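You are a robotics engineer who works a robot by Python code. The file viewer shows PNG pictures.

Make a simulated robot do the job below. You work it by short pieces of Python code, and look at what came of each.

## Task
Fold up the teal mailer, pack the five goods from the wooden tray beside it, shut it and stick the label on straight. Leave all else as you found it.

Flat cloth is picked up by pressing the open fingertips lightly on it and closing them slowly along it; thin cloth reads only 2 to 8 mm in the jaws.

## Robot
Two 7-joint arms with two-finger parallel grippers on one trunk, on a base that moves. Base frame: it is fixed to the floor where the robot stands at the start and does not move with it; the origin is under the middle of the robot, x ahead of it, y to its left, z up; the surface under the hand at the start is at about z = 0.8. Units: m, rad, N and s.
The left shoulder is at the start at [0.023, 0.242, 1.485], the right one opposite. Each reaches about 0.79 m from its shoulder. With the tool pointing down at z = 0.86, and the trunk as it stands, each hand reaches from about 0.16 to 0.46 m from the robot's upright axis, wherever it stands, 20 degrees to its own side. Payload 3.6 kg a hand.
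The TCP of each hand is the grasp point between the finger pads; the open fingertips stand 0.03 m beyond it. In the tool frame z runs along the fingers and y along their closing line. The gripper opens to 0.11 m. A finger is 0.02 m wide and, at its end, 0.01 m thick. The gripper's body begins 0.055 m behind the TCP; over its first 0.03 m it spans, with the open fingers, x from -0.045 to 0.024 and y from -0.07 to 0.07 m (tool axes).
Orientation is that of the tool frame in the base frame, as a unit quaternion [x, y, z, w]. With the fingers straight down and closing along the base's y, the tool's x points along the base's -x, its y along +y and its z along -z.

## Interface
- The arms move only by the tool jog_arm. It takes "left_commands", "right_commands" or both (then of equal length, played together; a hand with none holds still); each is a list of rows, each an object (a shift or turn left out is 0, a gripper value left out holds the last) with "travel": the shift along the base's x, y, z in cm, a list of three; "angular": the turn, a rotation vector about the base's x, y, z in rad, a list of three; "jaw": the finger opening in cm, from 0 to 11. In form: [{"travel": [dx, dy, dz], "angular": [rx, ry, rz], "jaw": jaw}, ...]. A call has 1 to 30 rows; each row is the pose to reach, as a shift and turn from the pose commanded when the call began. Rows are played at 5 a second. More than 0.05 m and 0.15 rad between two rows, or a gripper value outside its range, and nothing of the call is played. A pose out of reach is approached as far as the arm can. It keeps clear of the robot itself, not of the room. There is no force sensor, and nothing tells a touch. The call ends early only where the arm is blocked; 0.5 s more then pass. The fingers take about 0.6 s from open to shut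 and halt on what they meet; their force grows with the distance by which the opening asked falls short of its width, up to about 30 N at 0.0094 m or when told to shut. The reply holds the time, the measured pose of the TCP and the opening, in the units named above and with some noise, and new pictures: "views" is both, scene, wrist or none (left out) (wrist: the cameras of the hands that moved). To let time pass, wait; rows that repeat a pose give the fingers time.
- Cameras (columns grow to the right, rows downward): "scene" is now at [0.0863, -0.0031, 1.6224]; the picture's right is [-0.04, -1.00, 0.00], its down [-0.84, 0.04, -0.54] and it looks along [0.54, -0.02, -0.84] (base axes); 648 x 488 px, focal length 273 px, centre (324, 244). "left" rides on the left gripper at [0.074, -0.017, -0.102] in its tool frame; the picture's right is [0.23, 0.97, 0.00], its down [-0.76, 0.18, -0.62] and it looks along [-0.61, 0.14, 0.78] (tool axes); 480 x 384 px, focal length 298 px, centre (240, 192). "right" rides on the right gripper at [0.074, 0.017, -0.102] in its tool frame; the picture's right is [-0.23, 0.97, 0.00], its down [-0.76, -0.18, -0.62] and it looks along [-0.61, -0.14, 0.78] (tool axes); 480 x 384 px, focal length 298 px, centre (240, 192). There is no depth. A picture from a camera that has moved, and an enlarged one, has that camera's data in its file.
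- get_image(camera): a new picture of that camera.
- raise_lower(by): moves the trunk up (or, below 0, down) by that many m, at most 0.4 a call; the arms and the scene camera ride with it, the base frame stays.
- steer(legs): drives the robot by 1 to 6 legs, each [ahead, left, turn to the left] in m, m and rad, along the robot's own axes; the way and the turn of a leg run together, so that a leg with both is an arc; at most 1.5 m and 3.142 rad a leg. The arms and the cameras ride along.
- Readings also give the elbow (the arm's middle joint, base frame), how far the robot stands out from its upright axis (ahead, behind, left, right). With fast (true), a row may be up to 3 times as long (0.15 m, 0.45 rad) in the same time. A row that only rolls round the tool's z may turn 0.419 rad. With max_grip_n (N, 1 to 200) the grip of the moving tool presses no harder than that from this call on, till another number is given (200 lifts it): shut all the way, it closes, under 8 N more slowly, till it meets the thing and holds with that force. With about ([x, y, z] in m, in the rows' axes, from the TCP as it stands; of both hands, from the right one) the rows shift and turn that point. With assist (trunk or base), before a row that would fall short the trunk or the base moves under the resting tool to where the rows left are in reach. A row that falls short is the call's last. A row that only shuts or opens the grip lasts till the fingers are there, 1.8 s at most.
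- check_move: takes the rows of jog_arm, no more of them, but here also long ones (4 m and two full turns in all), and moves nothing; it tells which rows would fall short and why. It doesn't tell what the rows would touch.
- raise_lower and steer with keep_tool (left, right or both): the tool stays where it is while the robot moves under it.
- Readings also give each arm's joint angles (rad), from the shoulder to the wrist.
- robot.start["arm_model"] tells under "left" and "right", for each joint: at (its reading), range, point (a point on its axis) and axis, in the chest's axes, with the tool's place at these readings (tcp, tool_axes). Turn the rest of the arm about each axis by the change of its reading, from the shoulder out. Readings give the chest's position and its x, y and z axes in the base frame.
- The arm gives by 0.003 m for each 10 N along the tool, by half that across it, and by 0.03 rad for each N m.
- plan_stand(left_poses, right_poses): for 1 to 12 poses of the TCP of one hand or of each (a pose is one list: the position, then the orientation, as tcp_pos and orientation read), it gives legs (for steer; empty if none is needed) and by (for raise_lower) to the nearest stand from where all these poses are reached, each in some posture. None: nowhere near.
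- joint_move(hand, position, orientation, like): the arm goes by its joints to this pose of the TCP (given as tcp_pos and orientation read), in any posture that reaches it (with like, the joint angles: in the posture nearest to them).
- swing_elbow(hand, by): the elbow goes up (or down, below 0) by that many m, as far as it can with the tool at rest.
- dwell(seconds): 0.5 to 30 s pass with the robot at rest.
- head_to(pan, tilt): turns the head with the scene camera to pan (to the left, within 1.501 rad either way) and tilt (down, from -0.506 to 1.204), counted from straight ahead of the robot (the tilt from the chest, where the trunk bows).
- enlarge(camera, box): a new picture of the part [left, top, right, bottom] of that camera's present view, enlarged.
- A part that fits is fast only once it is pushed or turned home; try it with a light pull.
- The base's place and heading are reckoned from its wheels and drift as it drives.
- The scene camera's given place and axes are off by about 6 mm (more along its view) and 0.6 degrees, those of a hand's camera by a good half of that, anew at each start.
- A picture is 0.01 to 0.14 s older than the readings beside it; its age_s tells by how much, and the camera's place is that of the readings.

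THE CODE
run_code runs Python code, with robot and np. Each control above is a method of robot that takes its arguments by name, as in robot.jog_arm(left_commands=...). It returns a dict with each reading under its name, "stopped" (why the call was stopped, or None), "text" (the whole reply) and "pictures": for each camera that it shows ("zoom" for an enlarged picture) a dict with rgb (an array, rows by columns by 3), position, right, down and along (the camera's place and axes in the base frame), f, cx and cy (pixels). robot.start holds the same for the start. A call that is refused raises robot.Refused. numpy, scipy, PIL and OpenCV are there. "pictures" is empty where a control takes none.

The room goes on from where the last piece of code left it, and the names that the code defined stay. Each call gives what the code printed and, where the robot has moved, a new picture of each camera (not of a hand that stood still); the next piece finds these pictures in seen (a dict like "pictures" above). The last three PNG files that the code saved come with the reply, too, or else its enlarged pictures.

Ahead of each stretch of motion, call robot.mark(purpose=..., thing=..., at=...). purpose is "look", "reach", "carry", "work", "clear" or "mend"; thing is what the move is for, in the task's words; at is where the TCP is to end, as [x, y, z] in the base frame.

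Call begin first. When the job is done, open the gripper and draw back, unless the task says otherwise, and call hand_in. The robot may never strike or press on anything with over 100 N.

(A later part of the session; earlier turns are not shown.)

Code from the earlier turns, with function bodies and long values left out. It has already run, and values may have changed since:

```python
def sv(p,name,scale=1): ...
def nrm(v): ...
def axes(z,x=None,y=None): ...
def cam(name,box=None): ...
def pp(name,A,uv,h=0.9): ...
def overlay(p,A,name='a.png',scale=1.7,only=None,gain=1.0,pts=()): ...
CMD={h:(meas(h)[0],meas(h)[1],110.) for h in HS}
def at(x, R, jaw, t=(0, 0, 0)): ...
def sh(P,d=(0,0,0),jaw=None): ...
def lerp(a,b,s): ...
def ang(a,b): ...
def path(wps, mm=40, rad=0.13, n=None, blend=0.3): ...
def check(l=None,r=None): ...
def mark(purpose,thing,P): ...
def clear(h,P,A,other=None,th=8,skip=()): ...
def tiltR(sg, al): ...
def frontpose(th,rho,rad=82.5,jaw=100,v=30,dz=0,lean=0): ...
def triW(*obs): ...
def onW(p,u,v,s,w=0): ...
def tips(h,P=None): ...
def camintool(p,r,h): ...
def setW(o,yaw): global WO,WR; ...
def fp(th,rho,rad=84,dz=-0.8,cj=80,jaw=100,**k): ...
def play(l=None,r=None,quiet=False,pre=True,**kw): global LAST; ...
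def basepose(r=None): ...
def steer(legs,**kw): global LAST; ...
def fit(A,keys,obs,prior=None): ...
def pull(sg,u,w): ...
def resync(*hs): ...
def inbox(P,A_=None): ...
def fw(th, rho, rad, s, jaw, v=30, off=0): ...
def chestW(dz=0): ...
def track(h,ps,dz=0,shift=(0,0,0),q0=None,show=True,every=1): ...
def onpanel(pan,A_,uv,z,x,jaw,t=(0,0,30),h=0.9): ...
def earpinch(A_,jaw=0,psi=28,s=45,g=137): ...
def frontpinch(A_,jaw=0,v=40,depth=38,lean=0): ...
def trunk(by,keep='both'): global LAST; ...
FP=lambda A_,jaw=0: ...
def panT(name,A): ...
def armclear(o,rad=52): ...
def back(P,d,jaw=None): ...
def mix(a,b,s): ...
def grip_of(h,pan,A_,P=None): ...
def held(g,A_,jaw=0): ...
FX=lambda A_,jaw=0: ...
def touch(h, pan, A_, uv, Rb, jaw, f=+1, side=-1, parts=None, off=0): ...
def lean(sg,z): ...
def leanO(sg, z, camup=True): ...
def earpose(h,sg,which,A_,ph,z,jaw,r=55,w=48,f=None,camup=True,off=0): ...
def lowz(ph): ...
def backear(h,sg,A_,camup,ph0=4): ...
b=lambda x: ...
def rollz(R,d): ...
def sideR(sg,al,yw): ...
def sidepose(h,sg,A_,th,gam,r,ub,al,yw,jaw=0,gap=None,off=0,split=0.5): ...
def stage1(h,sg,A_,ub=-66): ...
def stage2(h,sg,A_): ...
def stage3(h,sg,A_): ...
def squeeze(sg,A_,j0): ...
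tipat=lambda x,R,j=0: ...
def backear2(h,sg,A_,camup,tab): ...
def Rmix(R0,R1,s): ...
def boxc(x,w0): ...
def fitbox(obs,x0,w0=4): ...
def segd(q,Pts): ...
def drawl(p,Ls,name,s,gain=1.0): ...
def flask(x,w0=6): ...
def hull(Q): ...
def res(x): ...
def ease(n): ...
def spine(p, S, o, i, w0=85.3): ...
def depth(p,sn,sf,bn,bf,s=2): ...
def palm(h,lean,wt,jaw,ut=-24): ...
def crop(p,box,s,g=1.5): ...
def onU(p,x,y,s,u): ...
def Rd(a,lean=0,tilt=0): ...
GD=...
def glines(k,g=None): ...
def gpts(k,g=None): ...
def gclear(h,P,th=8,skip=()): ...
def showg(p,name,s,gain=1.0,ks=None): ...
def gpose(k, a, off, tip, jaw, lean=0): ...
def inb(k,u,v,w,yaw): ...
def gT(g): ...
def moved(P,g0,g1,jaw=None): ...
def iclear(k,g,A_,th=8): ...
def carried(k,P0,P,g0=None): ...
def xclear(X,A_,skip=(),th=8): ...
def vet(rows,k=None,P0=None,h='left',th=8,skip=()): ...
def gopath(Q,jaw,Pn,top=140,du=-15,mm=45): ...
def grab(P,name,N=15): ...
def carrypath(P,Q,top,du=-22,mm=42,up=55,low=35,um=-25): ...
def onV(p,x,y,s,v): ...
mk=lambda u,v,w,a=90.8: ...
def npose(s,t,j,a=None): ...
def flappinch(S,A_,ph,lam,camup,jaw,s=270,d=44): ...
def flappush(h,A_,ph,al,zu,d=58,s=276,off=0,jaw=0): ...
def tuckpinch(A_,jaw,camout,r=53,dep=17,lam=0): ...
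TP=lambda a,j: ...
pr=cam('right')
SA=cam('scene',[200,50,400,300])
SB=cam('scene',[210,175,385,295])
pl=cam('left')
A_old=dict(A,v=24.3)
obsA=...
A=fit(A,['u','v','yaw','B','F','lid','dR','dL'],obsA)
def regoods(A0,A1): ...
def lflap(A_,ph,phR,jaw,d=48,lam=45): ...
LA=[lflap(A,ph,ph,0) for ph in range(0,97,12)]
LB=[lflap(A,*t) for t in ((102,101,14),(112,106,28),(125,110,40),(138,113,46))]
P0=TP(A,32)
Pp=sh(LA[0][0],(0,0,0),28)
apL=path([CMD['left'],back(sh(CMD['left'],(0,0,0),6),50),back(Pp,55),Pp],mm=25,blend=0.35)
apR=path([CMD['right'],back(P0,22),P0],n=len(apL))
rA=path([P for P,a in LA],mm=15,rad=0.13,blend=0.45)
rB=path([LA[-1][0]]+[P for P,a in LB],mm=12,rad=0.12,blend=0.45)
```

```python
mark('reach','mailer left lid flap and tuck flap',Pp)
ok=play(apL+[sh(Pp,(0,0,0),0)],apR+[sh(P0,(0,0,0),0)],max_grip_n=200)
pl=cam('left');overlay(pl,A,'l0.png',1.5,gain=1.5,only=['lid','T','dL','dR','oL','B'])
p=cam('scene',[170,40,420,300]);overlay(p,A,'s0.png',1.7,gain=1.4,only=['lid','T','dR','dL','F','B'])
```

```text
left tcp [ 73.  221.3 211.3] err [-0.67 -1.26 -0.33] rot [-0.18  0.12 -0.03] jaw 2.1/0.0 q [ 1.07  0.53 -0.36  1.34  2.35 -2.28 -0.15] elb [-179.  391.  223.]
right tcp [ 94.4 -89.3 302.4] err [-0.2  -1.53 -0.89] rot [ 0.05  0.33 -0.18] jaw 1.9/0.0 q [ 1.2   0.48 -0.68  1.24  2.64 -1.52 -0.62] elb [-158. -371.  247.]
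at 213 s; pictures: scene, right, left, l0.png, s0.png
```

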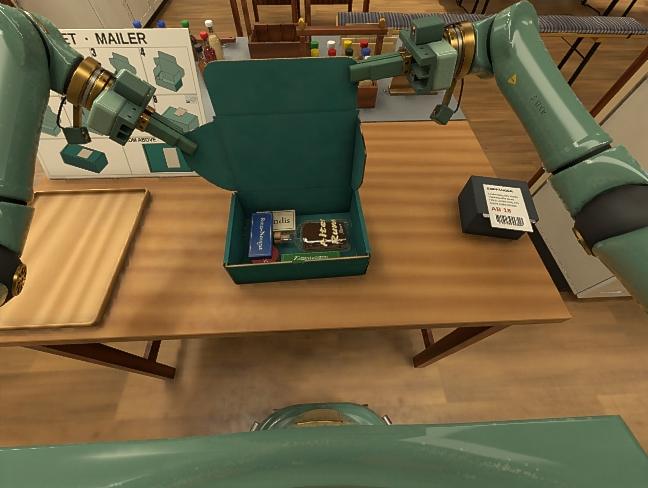

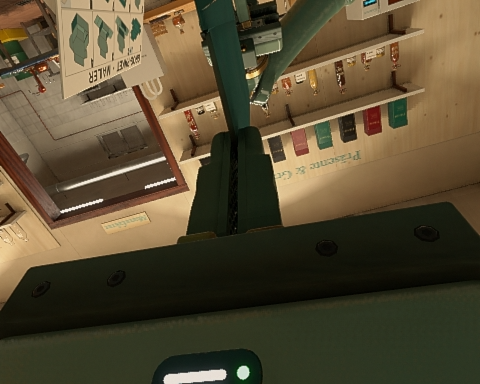

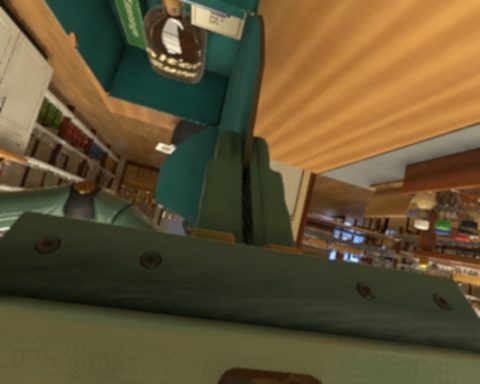

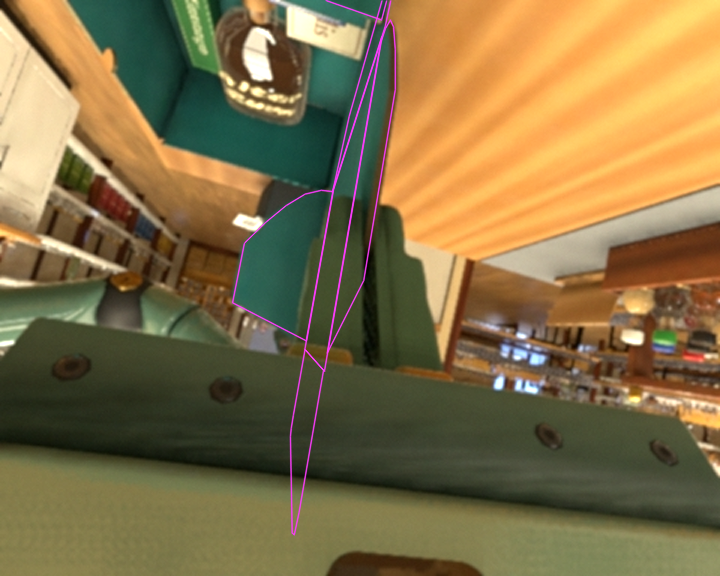

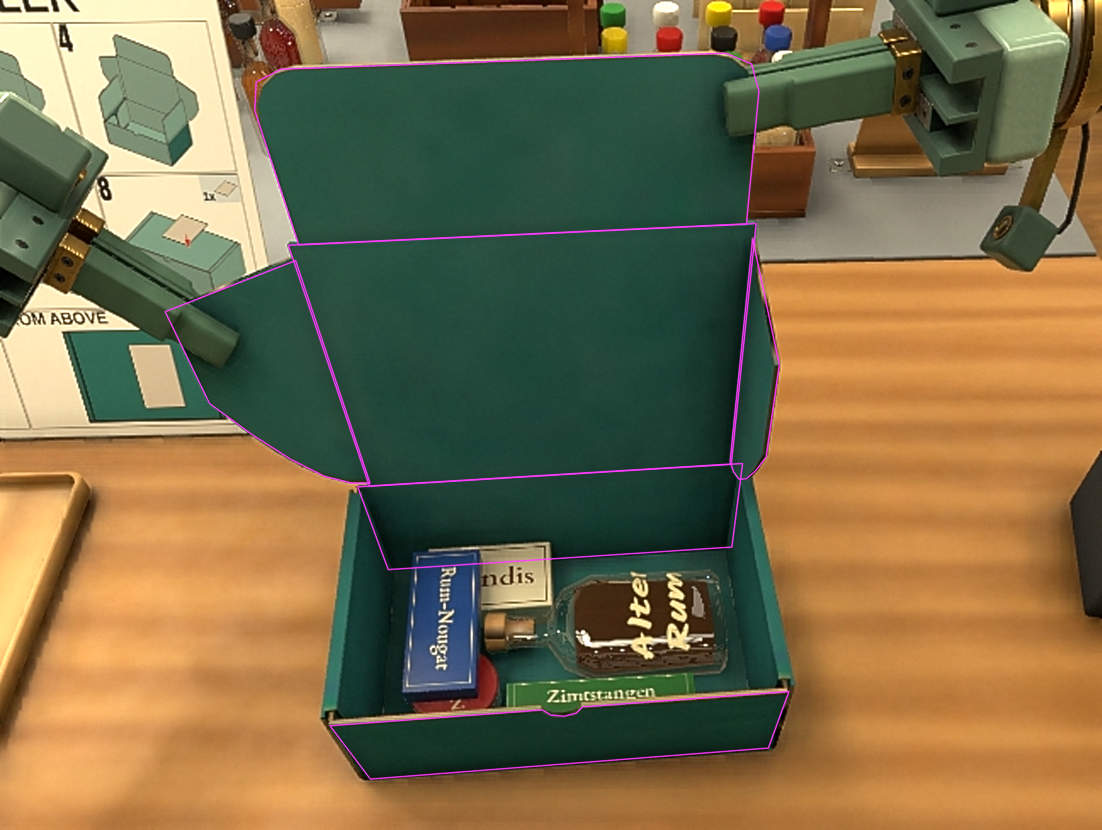

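```python
mark('work','mailer left lid flap',rB[-1])
ok=play(rA+rB)
a=LB[-1][1]
pl=cam('left');overlay(pl,a,'l0.png',1.5,gain=1.5,only=['lid','T','dL','dR','oL','B'])
p=cam('scene',[170,40,420,300]);overlay(p,a,'s0.png',1.7,gain=1.4,only=['lid','T','dR','dL','F','B'])
```

```text
left tcp [ 32.5  87.9 215.3] err [ 0.07  0.37 -0.12] rot [ 0.12 -0.19  0.43] jaw 46.0/46.0 q [ 1.57  0.33 -1.43  1.9   1.82 -2.59  2.86] elb [-116.  315.  324.]
right tcp [ 96.3 -90.8 303.9] err [ 1.68 -3.06  0.61] rot [ 0.25  0.2  -0.  ] jaw 1.9/0.0 q [ 1.2   0.48 -0.68  1.24  2.64 -1.53 -0.62] elb [-158. -371.  247.]
at 218 s; pictures: scene, left, l0.png, s0.png
```

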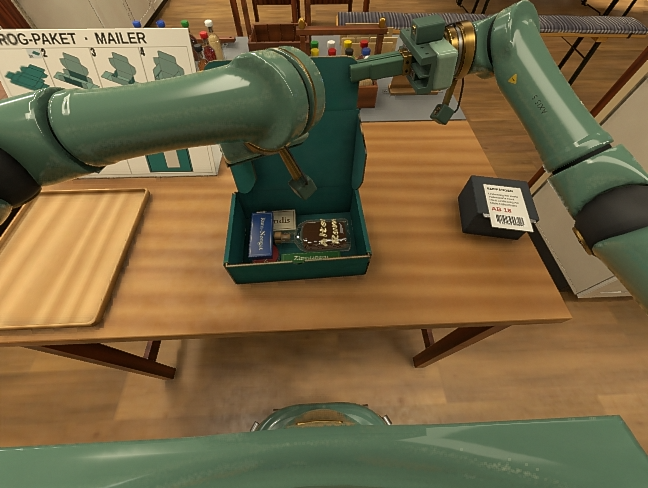

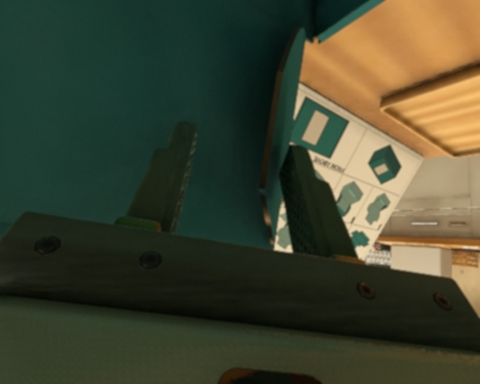

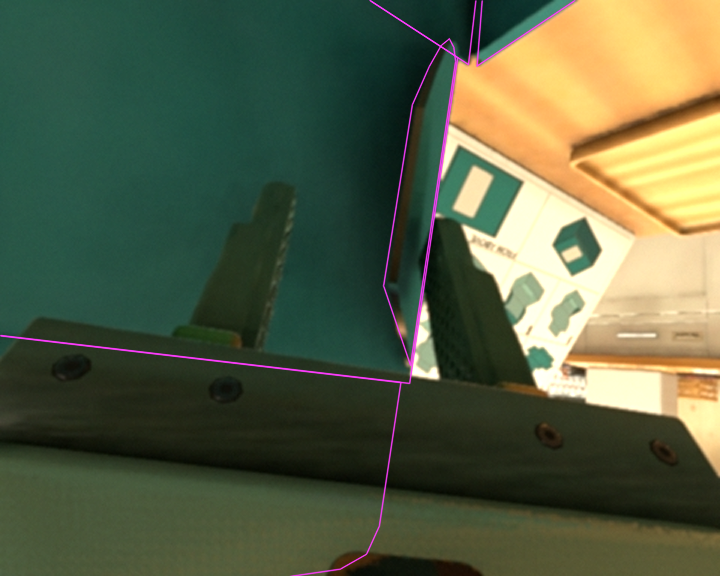

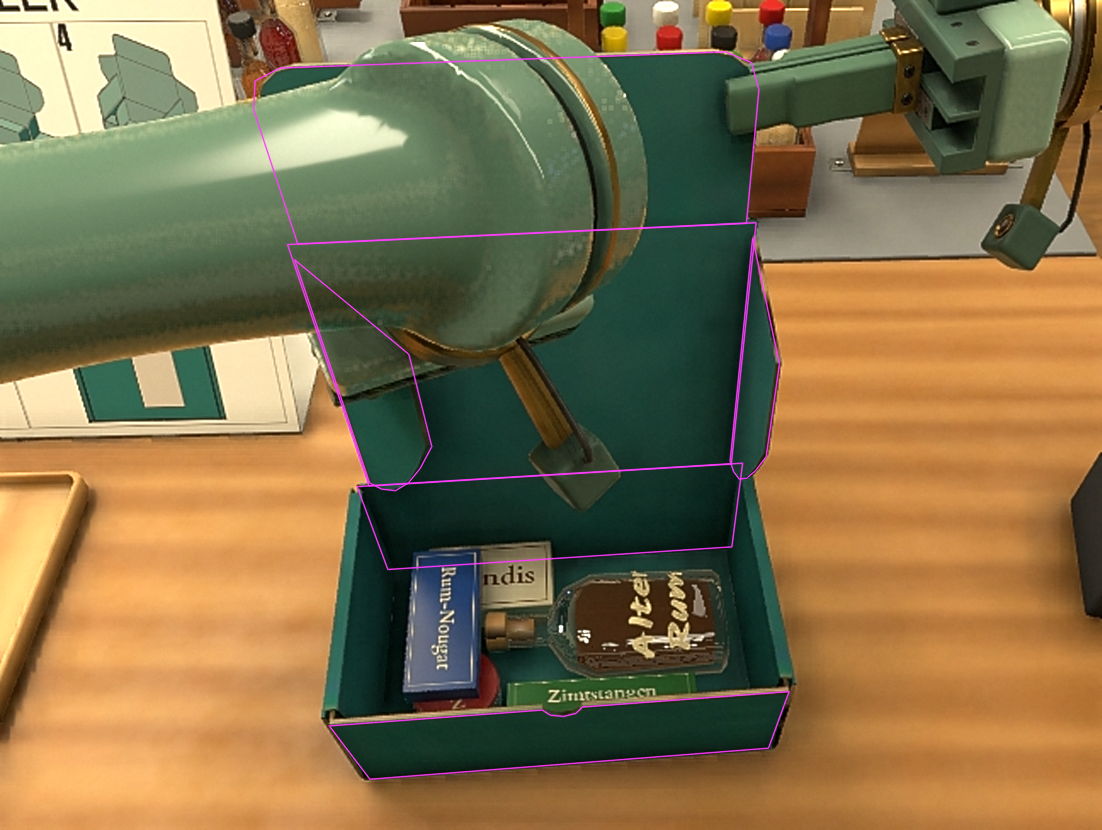

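```python
A=dict(A,dL=90)
def straddle(a_,a,r,v=20,gap=0):
    Pl=pp('lid',a_,(324-a,v),0.9-1.3);Pt=pp('T',a_,(324+r,v),0.9-1.3);y=nrm(Pt-Pl);x=panT('base',a_)[0][:,1];z=np.cross(x,y)
    if z[2]>0: z=-z
    return at((Pl+Pt)/2,axes(z,x=x),np.linalg.norm(Pt-Pl)+gap,(0,0,30))
def tipinfo(a_):
    R,t=panT('base',a_);x=R.T@(pp('T',a_,(400.5,0),-0.4)-t);e=R.T@(pp('F',a_,(-164.5,0),2.2)-t);return (x-e)[[0,2]].round(1)
for al,T_ in ((48,95),(54,101),(60,104),(63,104),(66,103),(70,99),(75,95),(80,91),(90,87)):
    a=dict(A,B=89.5,F=87,lid=al,T=T_);P=straddle(a,55,55);print(al,T_,'tip vs wall',tipinfo(a),P[0].round(),round(P[2]),P[1][:,2].round(2),clear('left',P,a,th=7))
aH=dict(A,B=89,lid=48,T=95);SH=straddle(aH,55,55,gap=14)
WL=at((-85,60,275),SH[1],SH[2],(0,0,30))
b1=lflap(A,112,106,40)[0];b2=sh(lflap(A,88,96,36)[0],(0,3,0))
rW=path([CMD['left'],b1,b2,back(b2,52),(np.array([-70,120,300.]),Rmix(b2[1],WL[1],0.45),60.),WL],mm=28,rad=0.145,blend=0.4)
for P in rW: print(P[0].round(),round(P[2]),clear('left',P,dict(A,dL=91),CMD['right'],th=6))
o=track('left',rW,every=5);check(rW,None)
```

```text
48 95 tip vs wall [ 2.5 47.9] [-49.  51. 182.] 76 [ 0.09  0.   -1.  ] {'f+|lid': 0.4, 'f-|T': 0.4}
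54 101 tip vs wall [ 5.4 26.4] [-57.  51. 167.] 72 [ 0.24  0.01 -0.97] {'f+|lid': 0.4, 'f-|T': 0.4}
60 104 tip vs wall [7.3 8. ] [-65.  51. 153.] 70 [ 0.37  0.02 -0.93] {'f+|lid': 0.4, 'f-|T': 0.4}
63 104 tip vs wall [ 7.1 -0.4] [-68.  50. 146.] 70 [ 0.41  0.02 -0.91] {'f+|lid': 0.4, 'f-|T': 0.4}
66 103 tip vs wall [ 6.1 -8.5] [-72.  50. 139.] 71 [ 0.45  0.02 -0.89] {'f+|lid': 0.4, 'f-|T': 0.4}
70 99 tip vs wall [  1.8 -18.8] [-76.  50. 130.] 73 [ 0.48  0.02 -0.87] {'f-|F': 0.6, 'f+|lid': 0.4, 'f-|T': 0.4}
75 95 tip vs wall [ -1.2 -32.3] [-81.  50. 118.] 76 [ 0.53  0.02 -0.85] {'f-|F': -0.5, 'f+|lid': 0.4, 'f-|T': 0.4}
80 91 tip vs wall [ -3.  -46.1] [-84.  50. 106.] 79 [ 0.57  0.03 -0.82] {'f-|F': -0.4, 'f+|lid': 0.4, 'f-|T': 0.4}
90 87 tip vs wall [  2.3 -74.8] [-87.  50.  80.] 82 [ 0.68  0.03 -0.73] {'f-|F': -0.8, 'f+|lid': 0.4, 'f-|T': 0.4}
[ 19. 110. 216.] 40 {'f+|dL': 0.6}
[ 12. 133. 217.] 37 {'f+|dL': 0.3}
[ -1. 138. 232.] 36 {}
[-17. 135. 251.] 36 {}
[-29. 133. 262.] 39 {}
[-37. 130. 270.] 43 {}
[-45. 128. 278.] 48 {}
[-54. 125. 285.] 52 {}
[-62. 122. 292.] 56 {}
[-68. 117. 297.] 60 {}
[-72. 111. 300.] 64 {}
[-75. 103. 301.] 69 {}
[-77.  94. 302.] 73 {}
[-80.  86. 303.] 77 {}
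[-82.  77. 304.] 82 {}
[-85.  68. 304.] 86 {}
[-87.  60. 305.] 90 {}
0 e0.0 [ 1.91  0.45 -1.79  2.05  1.66 -2.01  2.61] elb [-123.  351.  417.] wr [-98.  68. 361.] d 361
5 e0.0 [ 2.06  0.67 -1.71  2.32  1.76 -1.85  2.16] elb [-164.  413.  452.] wr [-150.  125.  423.] d 294
10 e0.0 [ 2.12  0.68 -1.58  2.25  2.11 -1.78  1.37] elb [-171.  415.  468.] wr [-144.  127.  476.] d 312
15 e0.0 [ 2.15  0.48 -1.61  2.02  2.43 -1.84  0.71] elb [-148.  360.  487.] wr [-108.   74.  493.] d 370
16 e0.0 [ 2.16  0.43 -1.62  1.96  2.49 -1.87  0.59] elb [-144.  346.  491.] wr [-102.   59.  494.] d 382
check 17 rows: every row is in reach
at 218 s; pictures: scene
```

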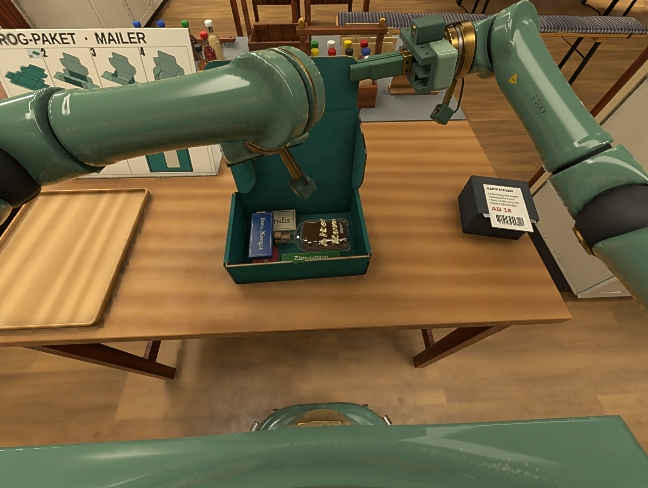

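```python
VS=45
SH=straddle(aH,55,55,VS,gap=14);WL=at((-85,85,275),SH[1],SH[2],(0,0,30))
rW=path([CMD['left'],b1,b2,back(b2,52),(np.array([-70,125,298.]),Rmix(b2[1],WL[1],0.45),60.),WL],mm=28,rad=0.145,blend=0.4)
mark('clear','mailer left lid flap',WL);ok=play(rW)
pl=cam('left');overlay(pl,A,'l0.png',1.8,gain=1.5,only=['lid','T','dL','dR','oL','B'])
p=cam('scene',[170,40,420,300]);overlay(p,A,'s0.png',1.7,gain=1.4,only=['lid','T','dR','dL','F','B'])
```

```text
left tcp [-87.4  83.3 304.7] err [-0.06 -1.62 -0.21] rot [ 0.32  0.07 -0.12] jaw 90.4/90.2 q [ 1.85  0.47 -1.27  2.01  2.62 -2.35  0.92] elb [-125.  357.  408.]
right tcp [ 94.8 -88.8 303.1] err [ 0.2  -1.03 -0.19] rot [0.18 0.25 0.05] jaw 1.9/0.0 q [ 1.21  0.48 -0.68  1.25  2.64 -1.52 -0.61] elb [-154. -368.  244.]
at 221 s; pictures: scene, left, l0.png, s0.png
```

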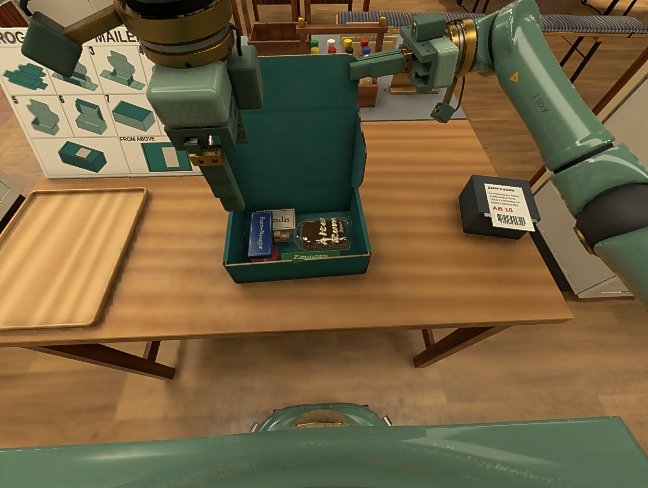

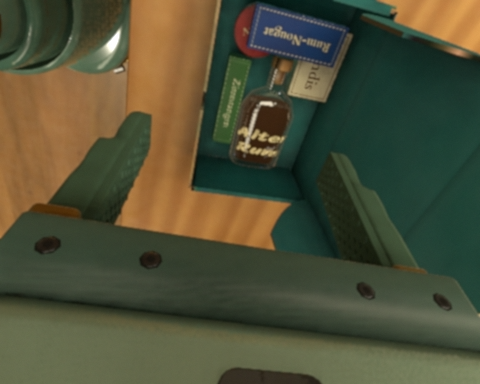

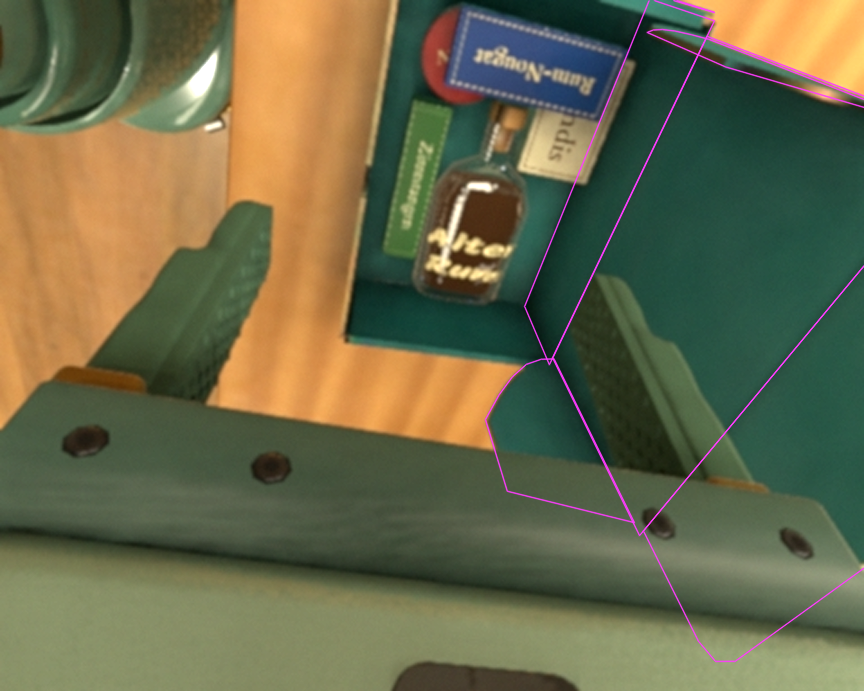

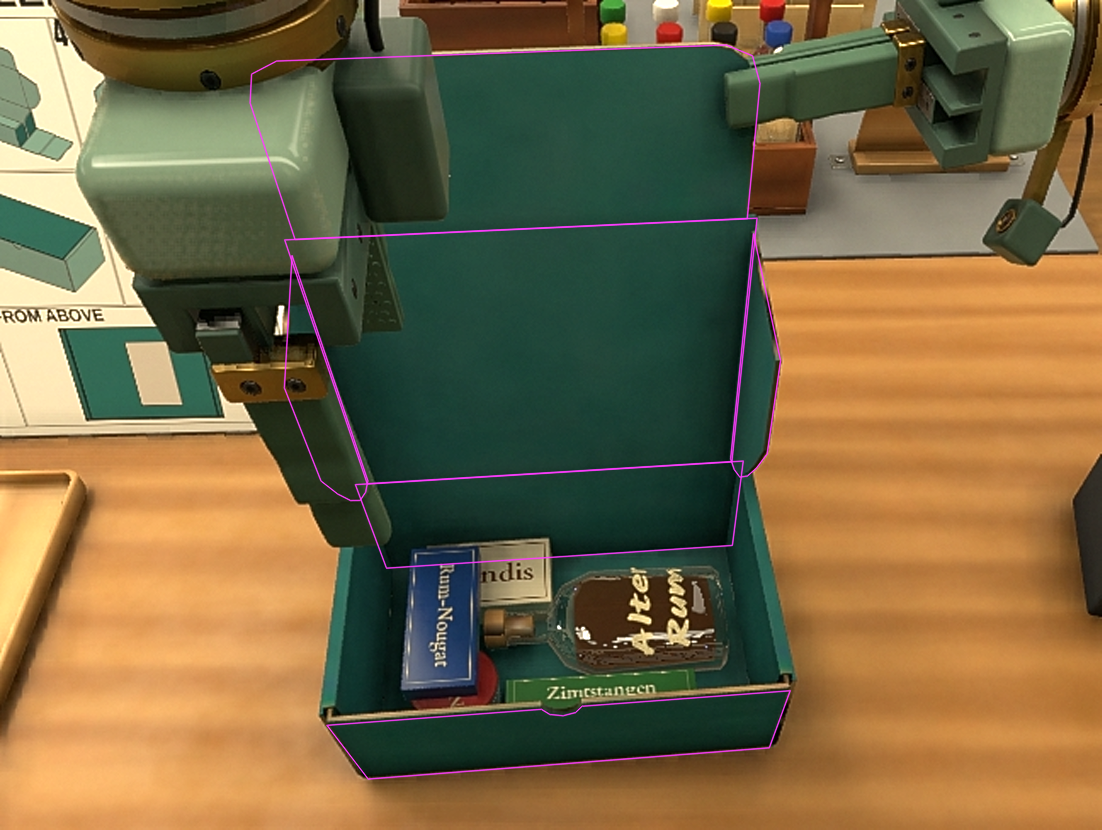

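```python
A=dict(A,u=-13.3,F=87.3,lid=-2.0)
gT_=grip_of('right','T',A)
seq=[A]+[dict(A,B=B_,lid=al,T=T_) for B_,al,T_ in ((89,-2,14),(89.5,-1,32),(89.5,2,50),(89.5,9,66),(89.5,19,80),(89.5,31,89),(89.5,41,93),(89.5,48,94))]
def dense(seq,rad=0.125,mm=22,g=None):
    out=[]
    for a,b_ in zip(seq,seq[1:]):
        n=int(np.ceil(max(ang(held(g,a),held(g,b_))/rad,np.linalg.norm(held(g,a)[0]-held(g,b_)[0])/mm)));out+=[mix(a,b_,(i+1)/n) for i in range(n)]
    return out
D1=dense(seq[:6],g=gT_,rad=0.145);D2=dense(seq[5:],g=gT_,mm=14)
for a in D1+D2:
    P=held(gT_,a);d=clear('right',P,a,CMD['left'],th=6,skip=('T',));d2=clear('left',CMD['left'],a,th=15)
    if d or d2: print(round(a['lid']),round(a['T']),d,d2)
print(len(D1),len(D2));check(None,[held(gT_,a) for a in D1+D2])
mark('work','mailer tuck flap and lid',held(gT_,D2[-1]))
ok=play(None,[held(gT_,a) for a in D1])
a=D1[-1]
pl=cam('left');overlay(pl,a,'l0.png',1.5,gain=1.5,only=['lid','T','dL','dR','oL','B','F'])
p=cam('scene',[190,110,420,300]);overlay(p,a,'s0.png',1.7,gain=1.4,only=['lid','T','dR','dL','F','B'])
pr=cam('right');overlay(pr,a,'r0.png',1.5,gain=1.5,only=['lid','T','dL','dR','oR','B','F'])
```

```text
7 61 {} {'f+|T': 11.2}
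38 92 {'f+|dR': 5.2} {}
41 93 {'f+|dR': 4.0} {}
44 94 {'f+|dR': 3.6} {}
48 94 {'f+|dR': 3.1} {}
14 8
check 22 rows: every row is in reach
left tcp [-87.7  83.1 304.4] err [-0.33 -1.78 -0.51] rot [ 0.23 -0.02  0.28] jaw 90.4/90.2 q [ 1.84  0.47 -1.27  2.01  2.61 -2.35  0.92] elb [-125.  357.  408.]
right tcp [-36.5 -95.6 227. ] err [-0.32 -2.11  1.21] rot [ 0.35  0.05 -0.4 ] jaw 1.9/0.0 q [ 0.43  0.32 -0.1   1.92  2.24 -1.51 -2.26] elb [-309. -334.   89.]
at 225 s; pictures: scene, right, l0.png, s0.png, r0.png
```

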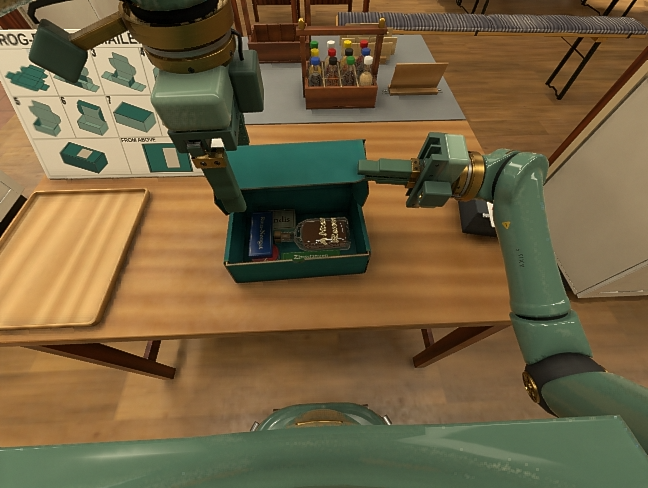

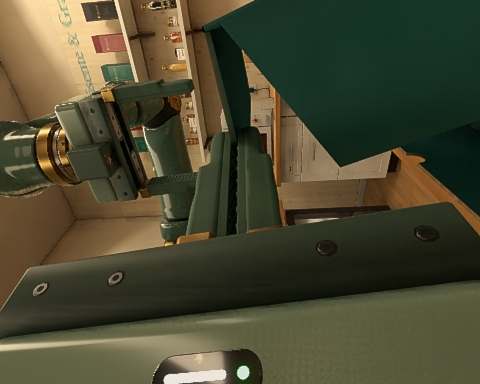

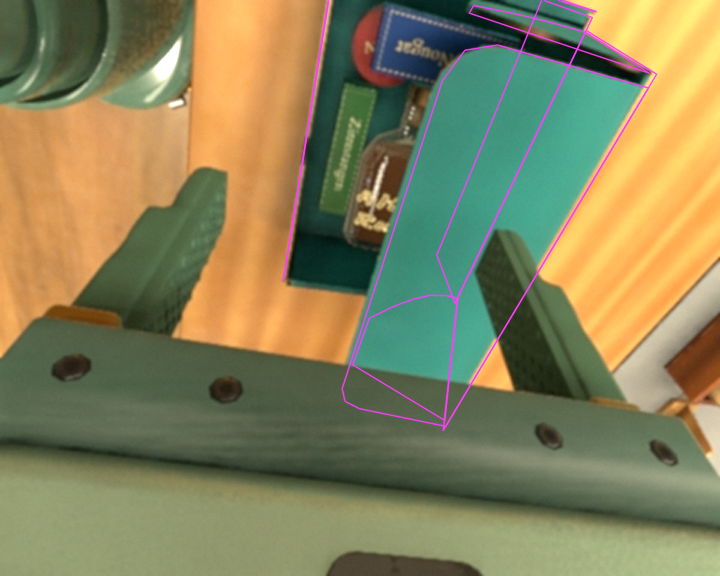

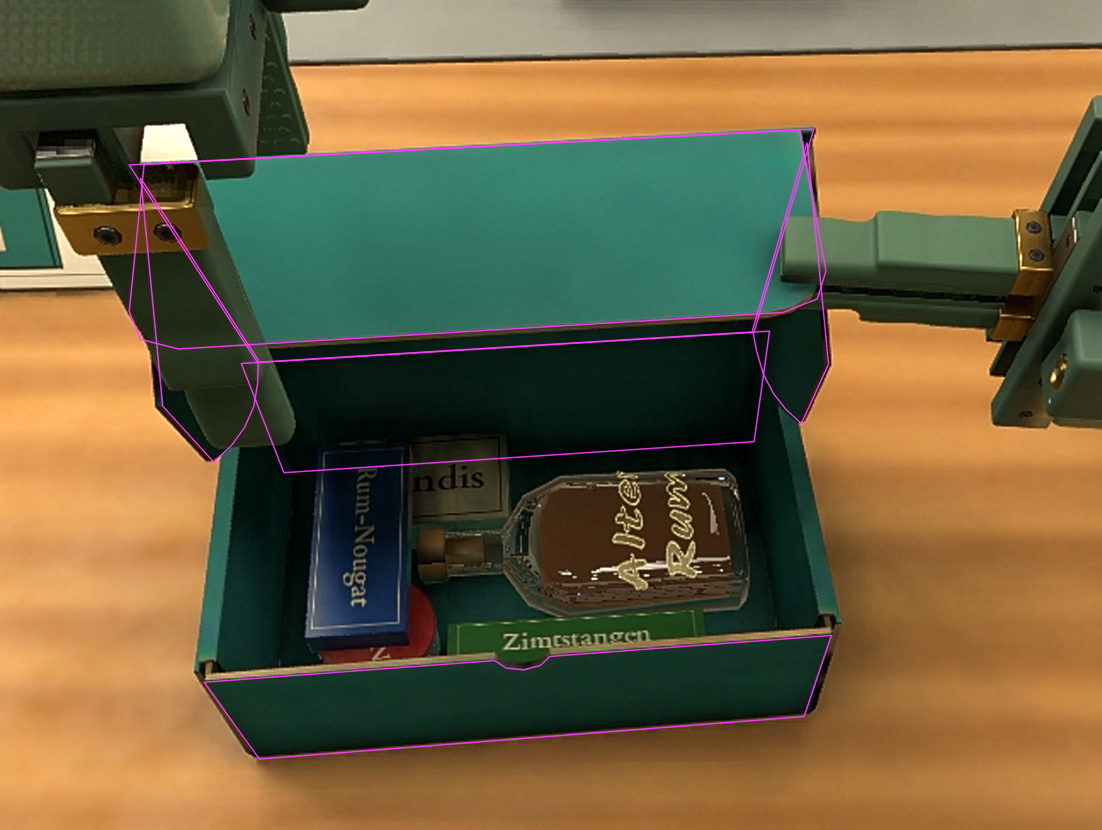

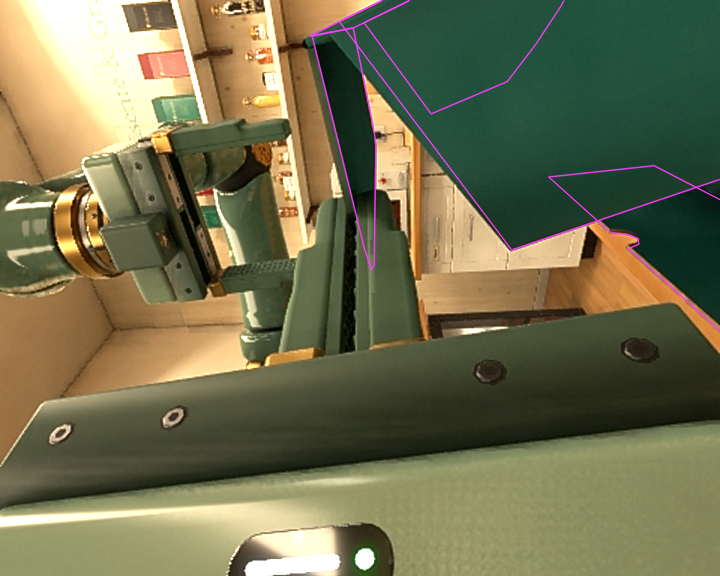

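```python
ok=play(None,[held(gT_,a) for a in D2[:5]])
a=D2[4];print(a['lid'],a['T'])
pl=cam('left',[150,0,480,200]);overlay(pl,a,'l0.png',2,gain=1.8,only=['lid','T','dL','oL','F'])
p=cam('scene',[205,150,400,300]);overlay(p,a,'s0.png',1.7,gain=1.8,only=['lid','T','F'])
pr=cam('right');overlay(pr,a,'r0.png',1.5,gain=1.8,only=['lid','T','dR','oR','F'])
```

```text
left tcp [-87.2  83.1 304.4] err [ 0.18 -1.77 -0.51] rot [ 0.23 -0.02  0.28] jaw 90.4/90.2 q [ 1.84  0.47 -1.27  2.01  2.61 -2.35  0.92] elb [-125.  357.  408.]
right tcp [-69.9 -96.4 173.3] err [-0.8  -1.43  1.  ] rot [ 0.2  -0.33 -0.04] jaw 1.9/0.0 q [ 0.25  0.16  0.02  1.89  2.32 -1.74 -2.87] elb [-356. -285.   69.]
37.666666666666664 91.66666666666667
at 226 s; pictures: scene, right, l0.png, s0.png, r0.png
```

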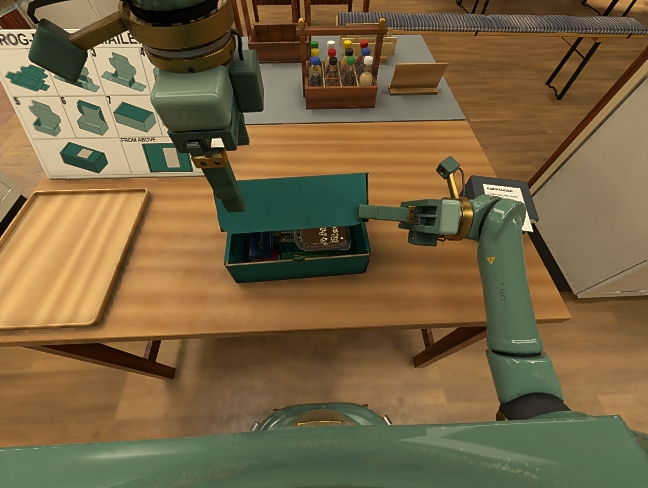

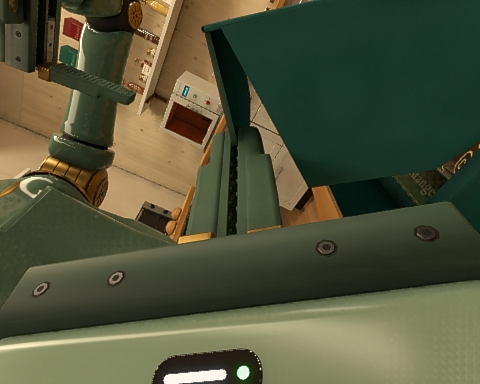

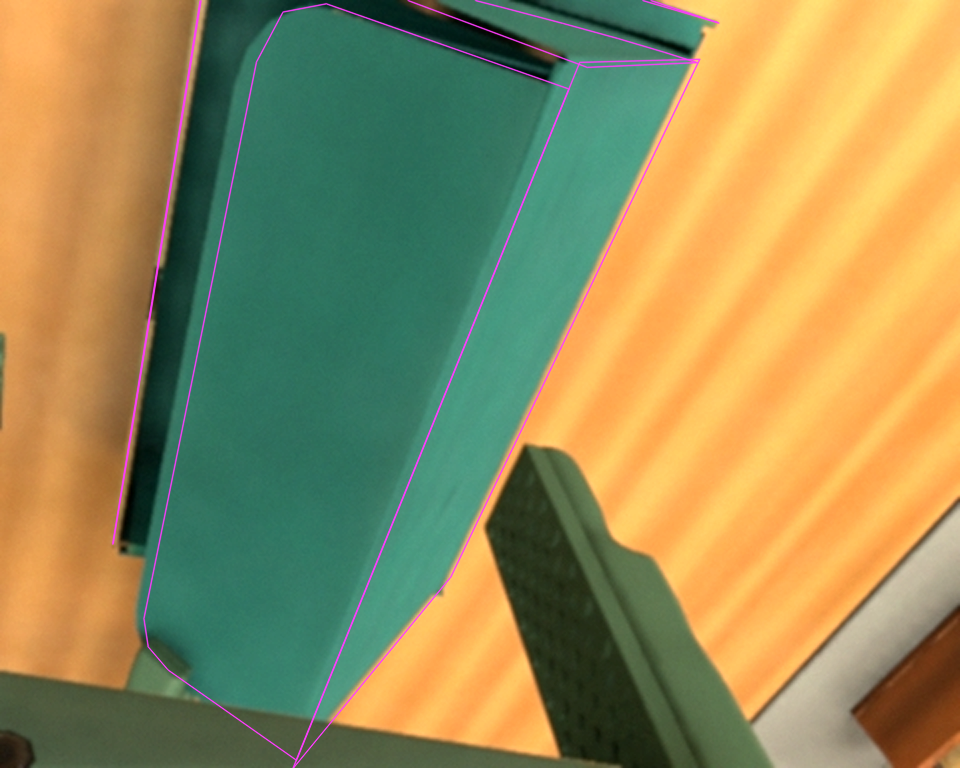

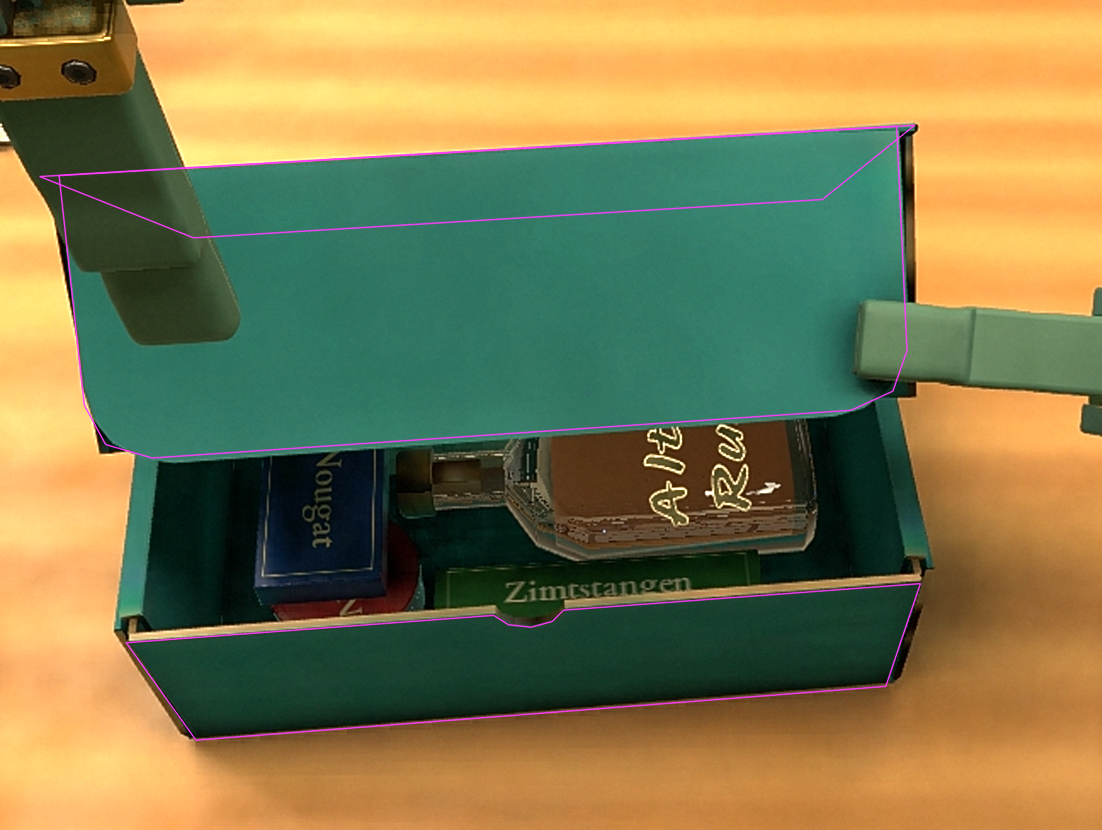

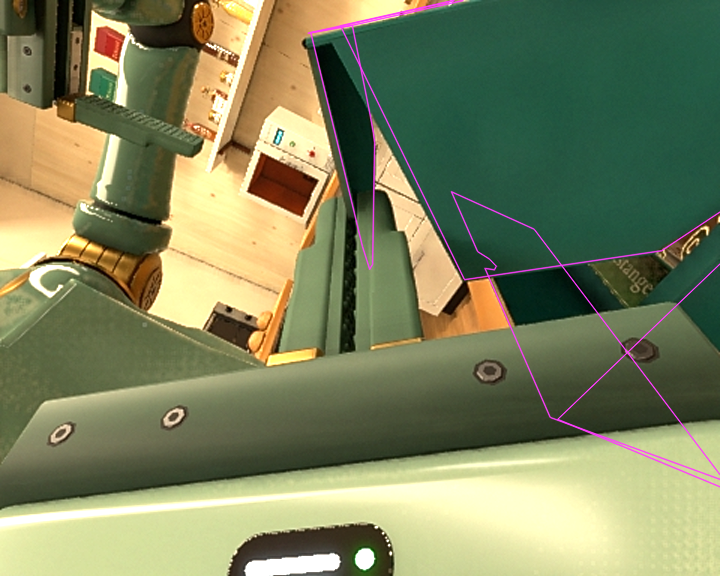

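```python
A=dict(D2[4]);A['F']=88
SH=straddle(A,55,55,VS,gap=16);SG=straddle(A,55,55,VS,gap=-0.5)
rS=path([CMD['left'],back(SH,62),SH],mm=28,blend=0.4)
for P in rS: print(P[0].round(),round(P[2]),clear('left',P,A,CMD['right'],th=8))
mark('reach','mailer lid and tuck flap',SG)
ok=play(rS)
pl=cam('left');overlay(pl,A,'l0.png',2,gain=1.6,only=['lid','T','dL','oL','F'])
pr=cam('right');overlay(pr,A,'r0.png',2,gain=1.6,only=['lid','T','dR','oR','F'])
p=cam('scene',[340,190,385,250]);overlay(p,A,'s0.png',1.5,gain=2.2,only=[])
```

```text
[-64.  82. 290.] 92 {}
[-41.  80. 275.] 93 {}
[-26.  78. 256.] 94 {}
[-27.  77. 230.] 95 {}
[-30.  77. 202.] 95 {'f+|lid': 6.1, 'f-|T': 6.1}
left tcp [-31.   77.4 202.5] err [-1.11  0.29  0.48] rot [ 0.15 -0.23  0.18] jaw 94.2/94.5 q [ 1.55  0.4  -1.27  1.71  2.42 -2.34  0.64] elb [-120.  338.  325.]
right tcp [-70.  -96.3 173.2] err [-0.82 -1.33  0.9 ] rot [ 0.18 -0.09  0.22] jaw 1.9/0.0 q [ 0.25  0.16  0.02  1.89  2.32 -1.74 -2.87] elb [-356. -285.   69.]
at 228 s; pictures: scene, left, l0.png, r0.png, s0.png
```

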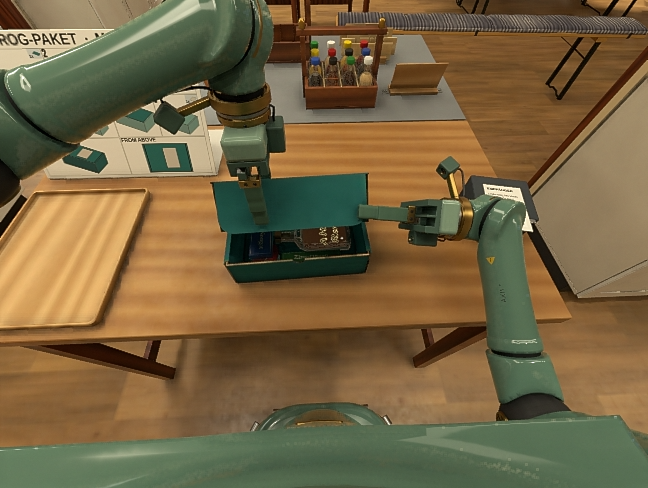

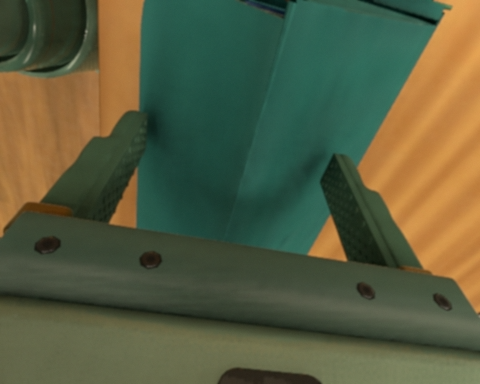

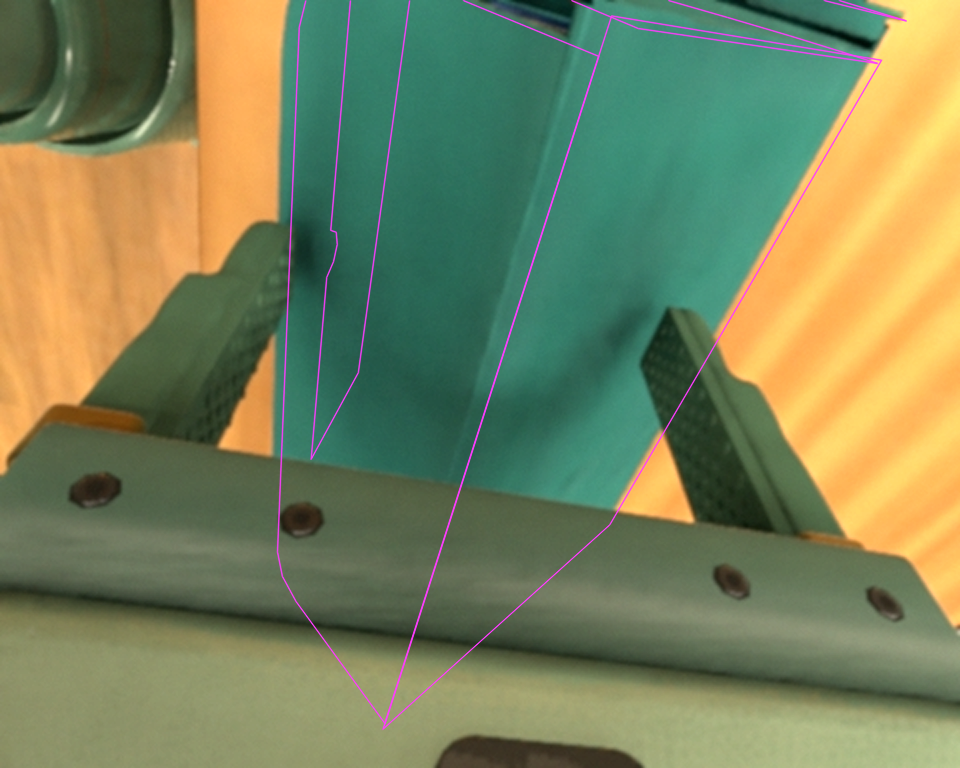

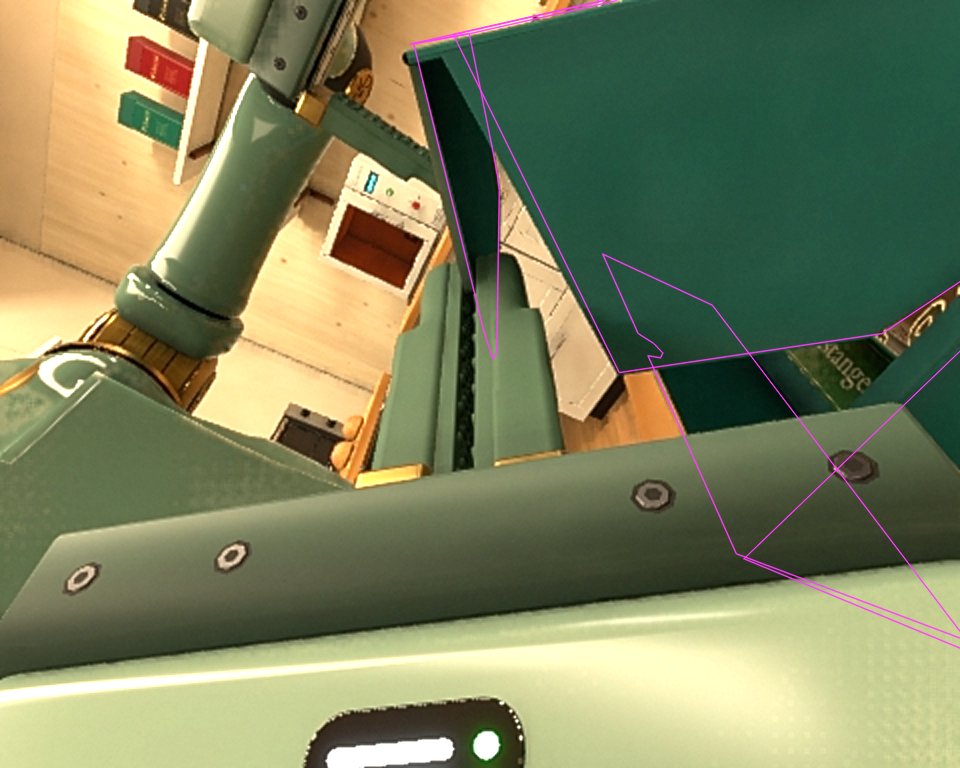

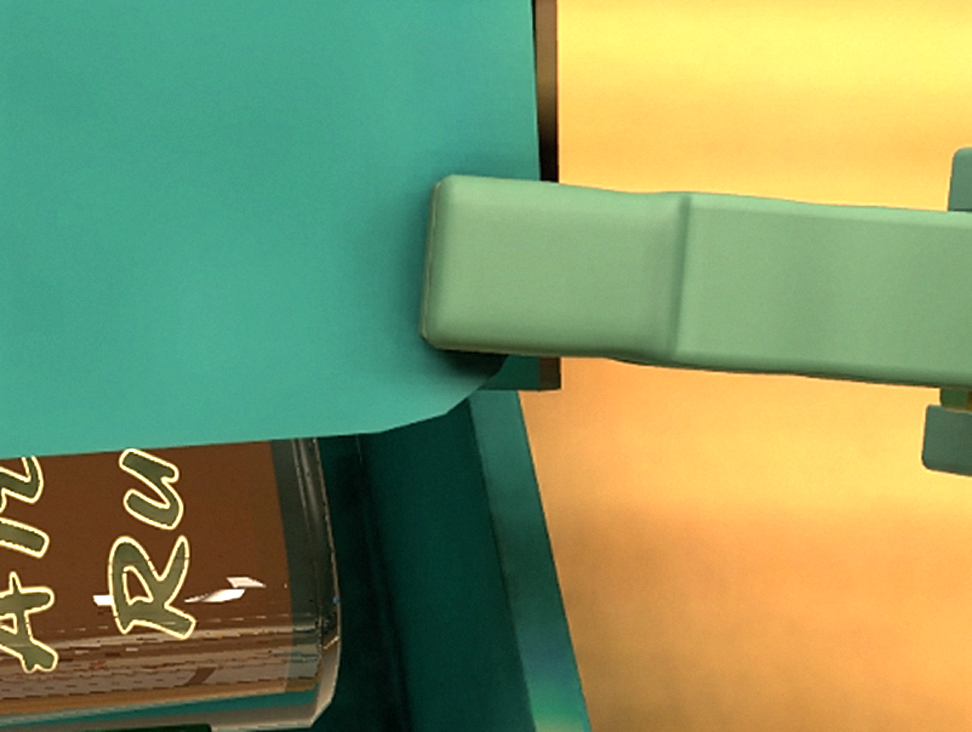

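```python
A=dict(A,u=-15.0,yaw=2.9)
SG=straddle(A,55,55,VS,gap=-0.5)
ok=play([lerp(CMD['left'],SG,0.6),SG])
R0=CMD['right'];rr=[sh(R0,(0,0,0),9),back(R0,14,9),back(R0,40,12),back(R0,62,16)]
mark('clear','mailer tuck flap',rr[-1])
ok=play(None,rr)
pl=cam('left');overlay(pl,A,'l0.png',2,gain=1.6,only=['lid','T','dL','oL','F'])
pr=cam('right');overlay(pr,A,'r0.png',2,gain=1.6,only=['lid','T','dR','oR','F'])
p=cam('scene',[205,150,400,300]);overlay(p,A,'s0.png',1.7,gain=1.8,only=['lid','T','F'])
```

```text
left tcp [-32.5  78.1 203.6] err [-0.59  1.1   1.58] rot [ 0.19 -0.39  0.1 ] jaw 75.8/78.0 q [ 1.54  0.39 -1.25  1.71  2.43 -2.37  0.68] elb [-122.  336.  321.]
right tcp [-69.9 -96.3 173.2] err [-0.71 -1.41  0.9 ] rot [ 0.14 -0.19  0.11] jaw 1.9/0.0 q [ 0.25  0.16  0.02  1.89  2.32 -1.74 -2.87] elb [-358. -291.   66.]
left tcp [-32.7  78.  202.3] err [-0.77  0.96  0.28] rot [0.13 0.1  0.18] jaw 78.6/78.0 q [ 1.54  0.39 -1.25  1.71  2.43 -2.37  0.67] elb [-122.  336.  323.]
right tcp [ -72.3 -156.6  167.5] err [0.91 0.02 0.58] rot [ 0.17  0.41 -0.1 ] jaw 15.8/16.0 q [ 0.24  0.22  0.16  1.84  2.5  -1.9  -2.81] elb [-362. -315.   72.]
at 230 s; pictures: scene, right, left, l0.png, r0.png, s0.png
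```

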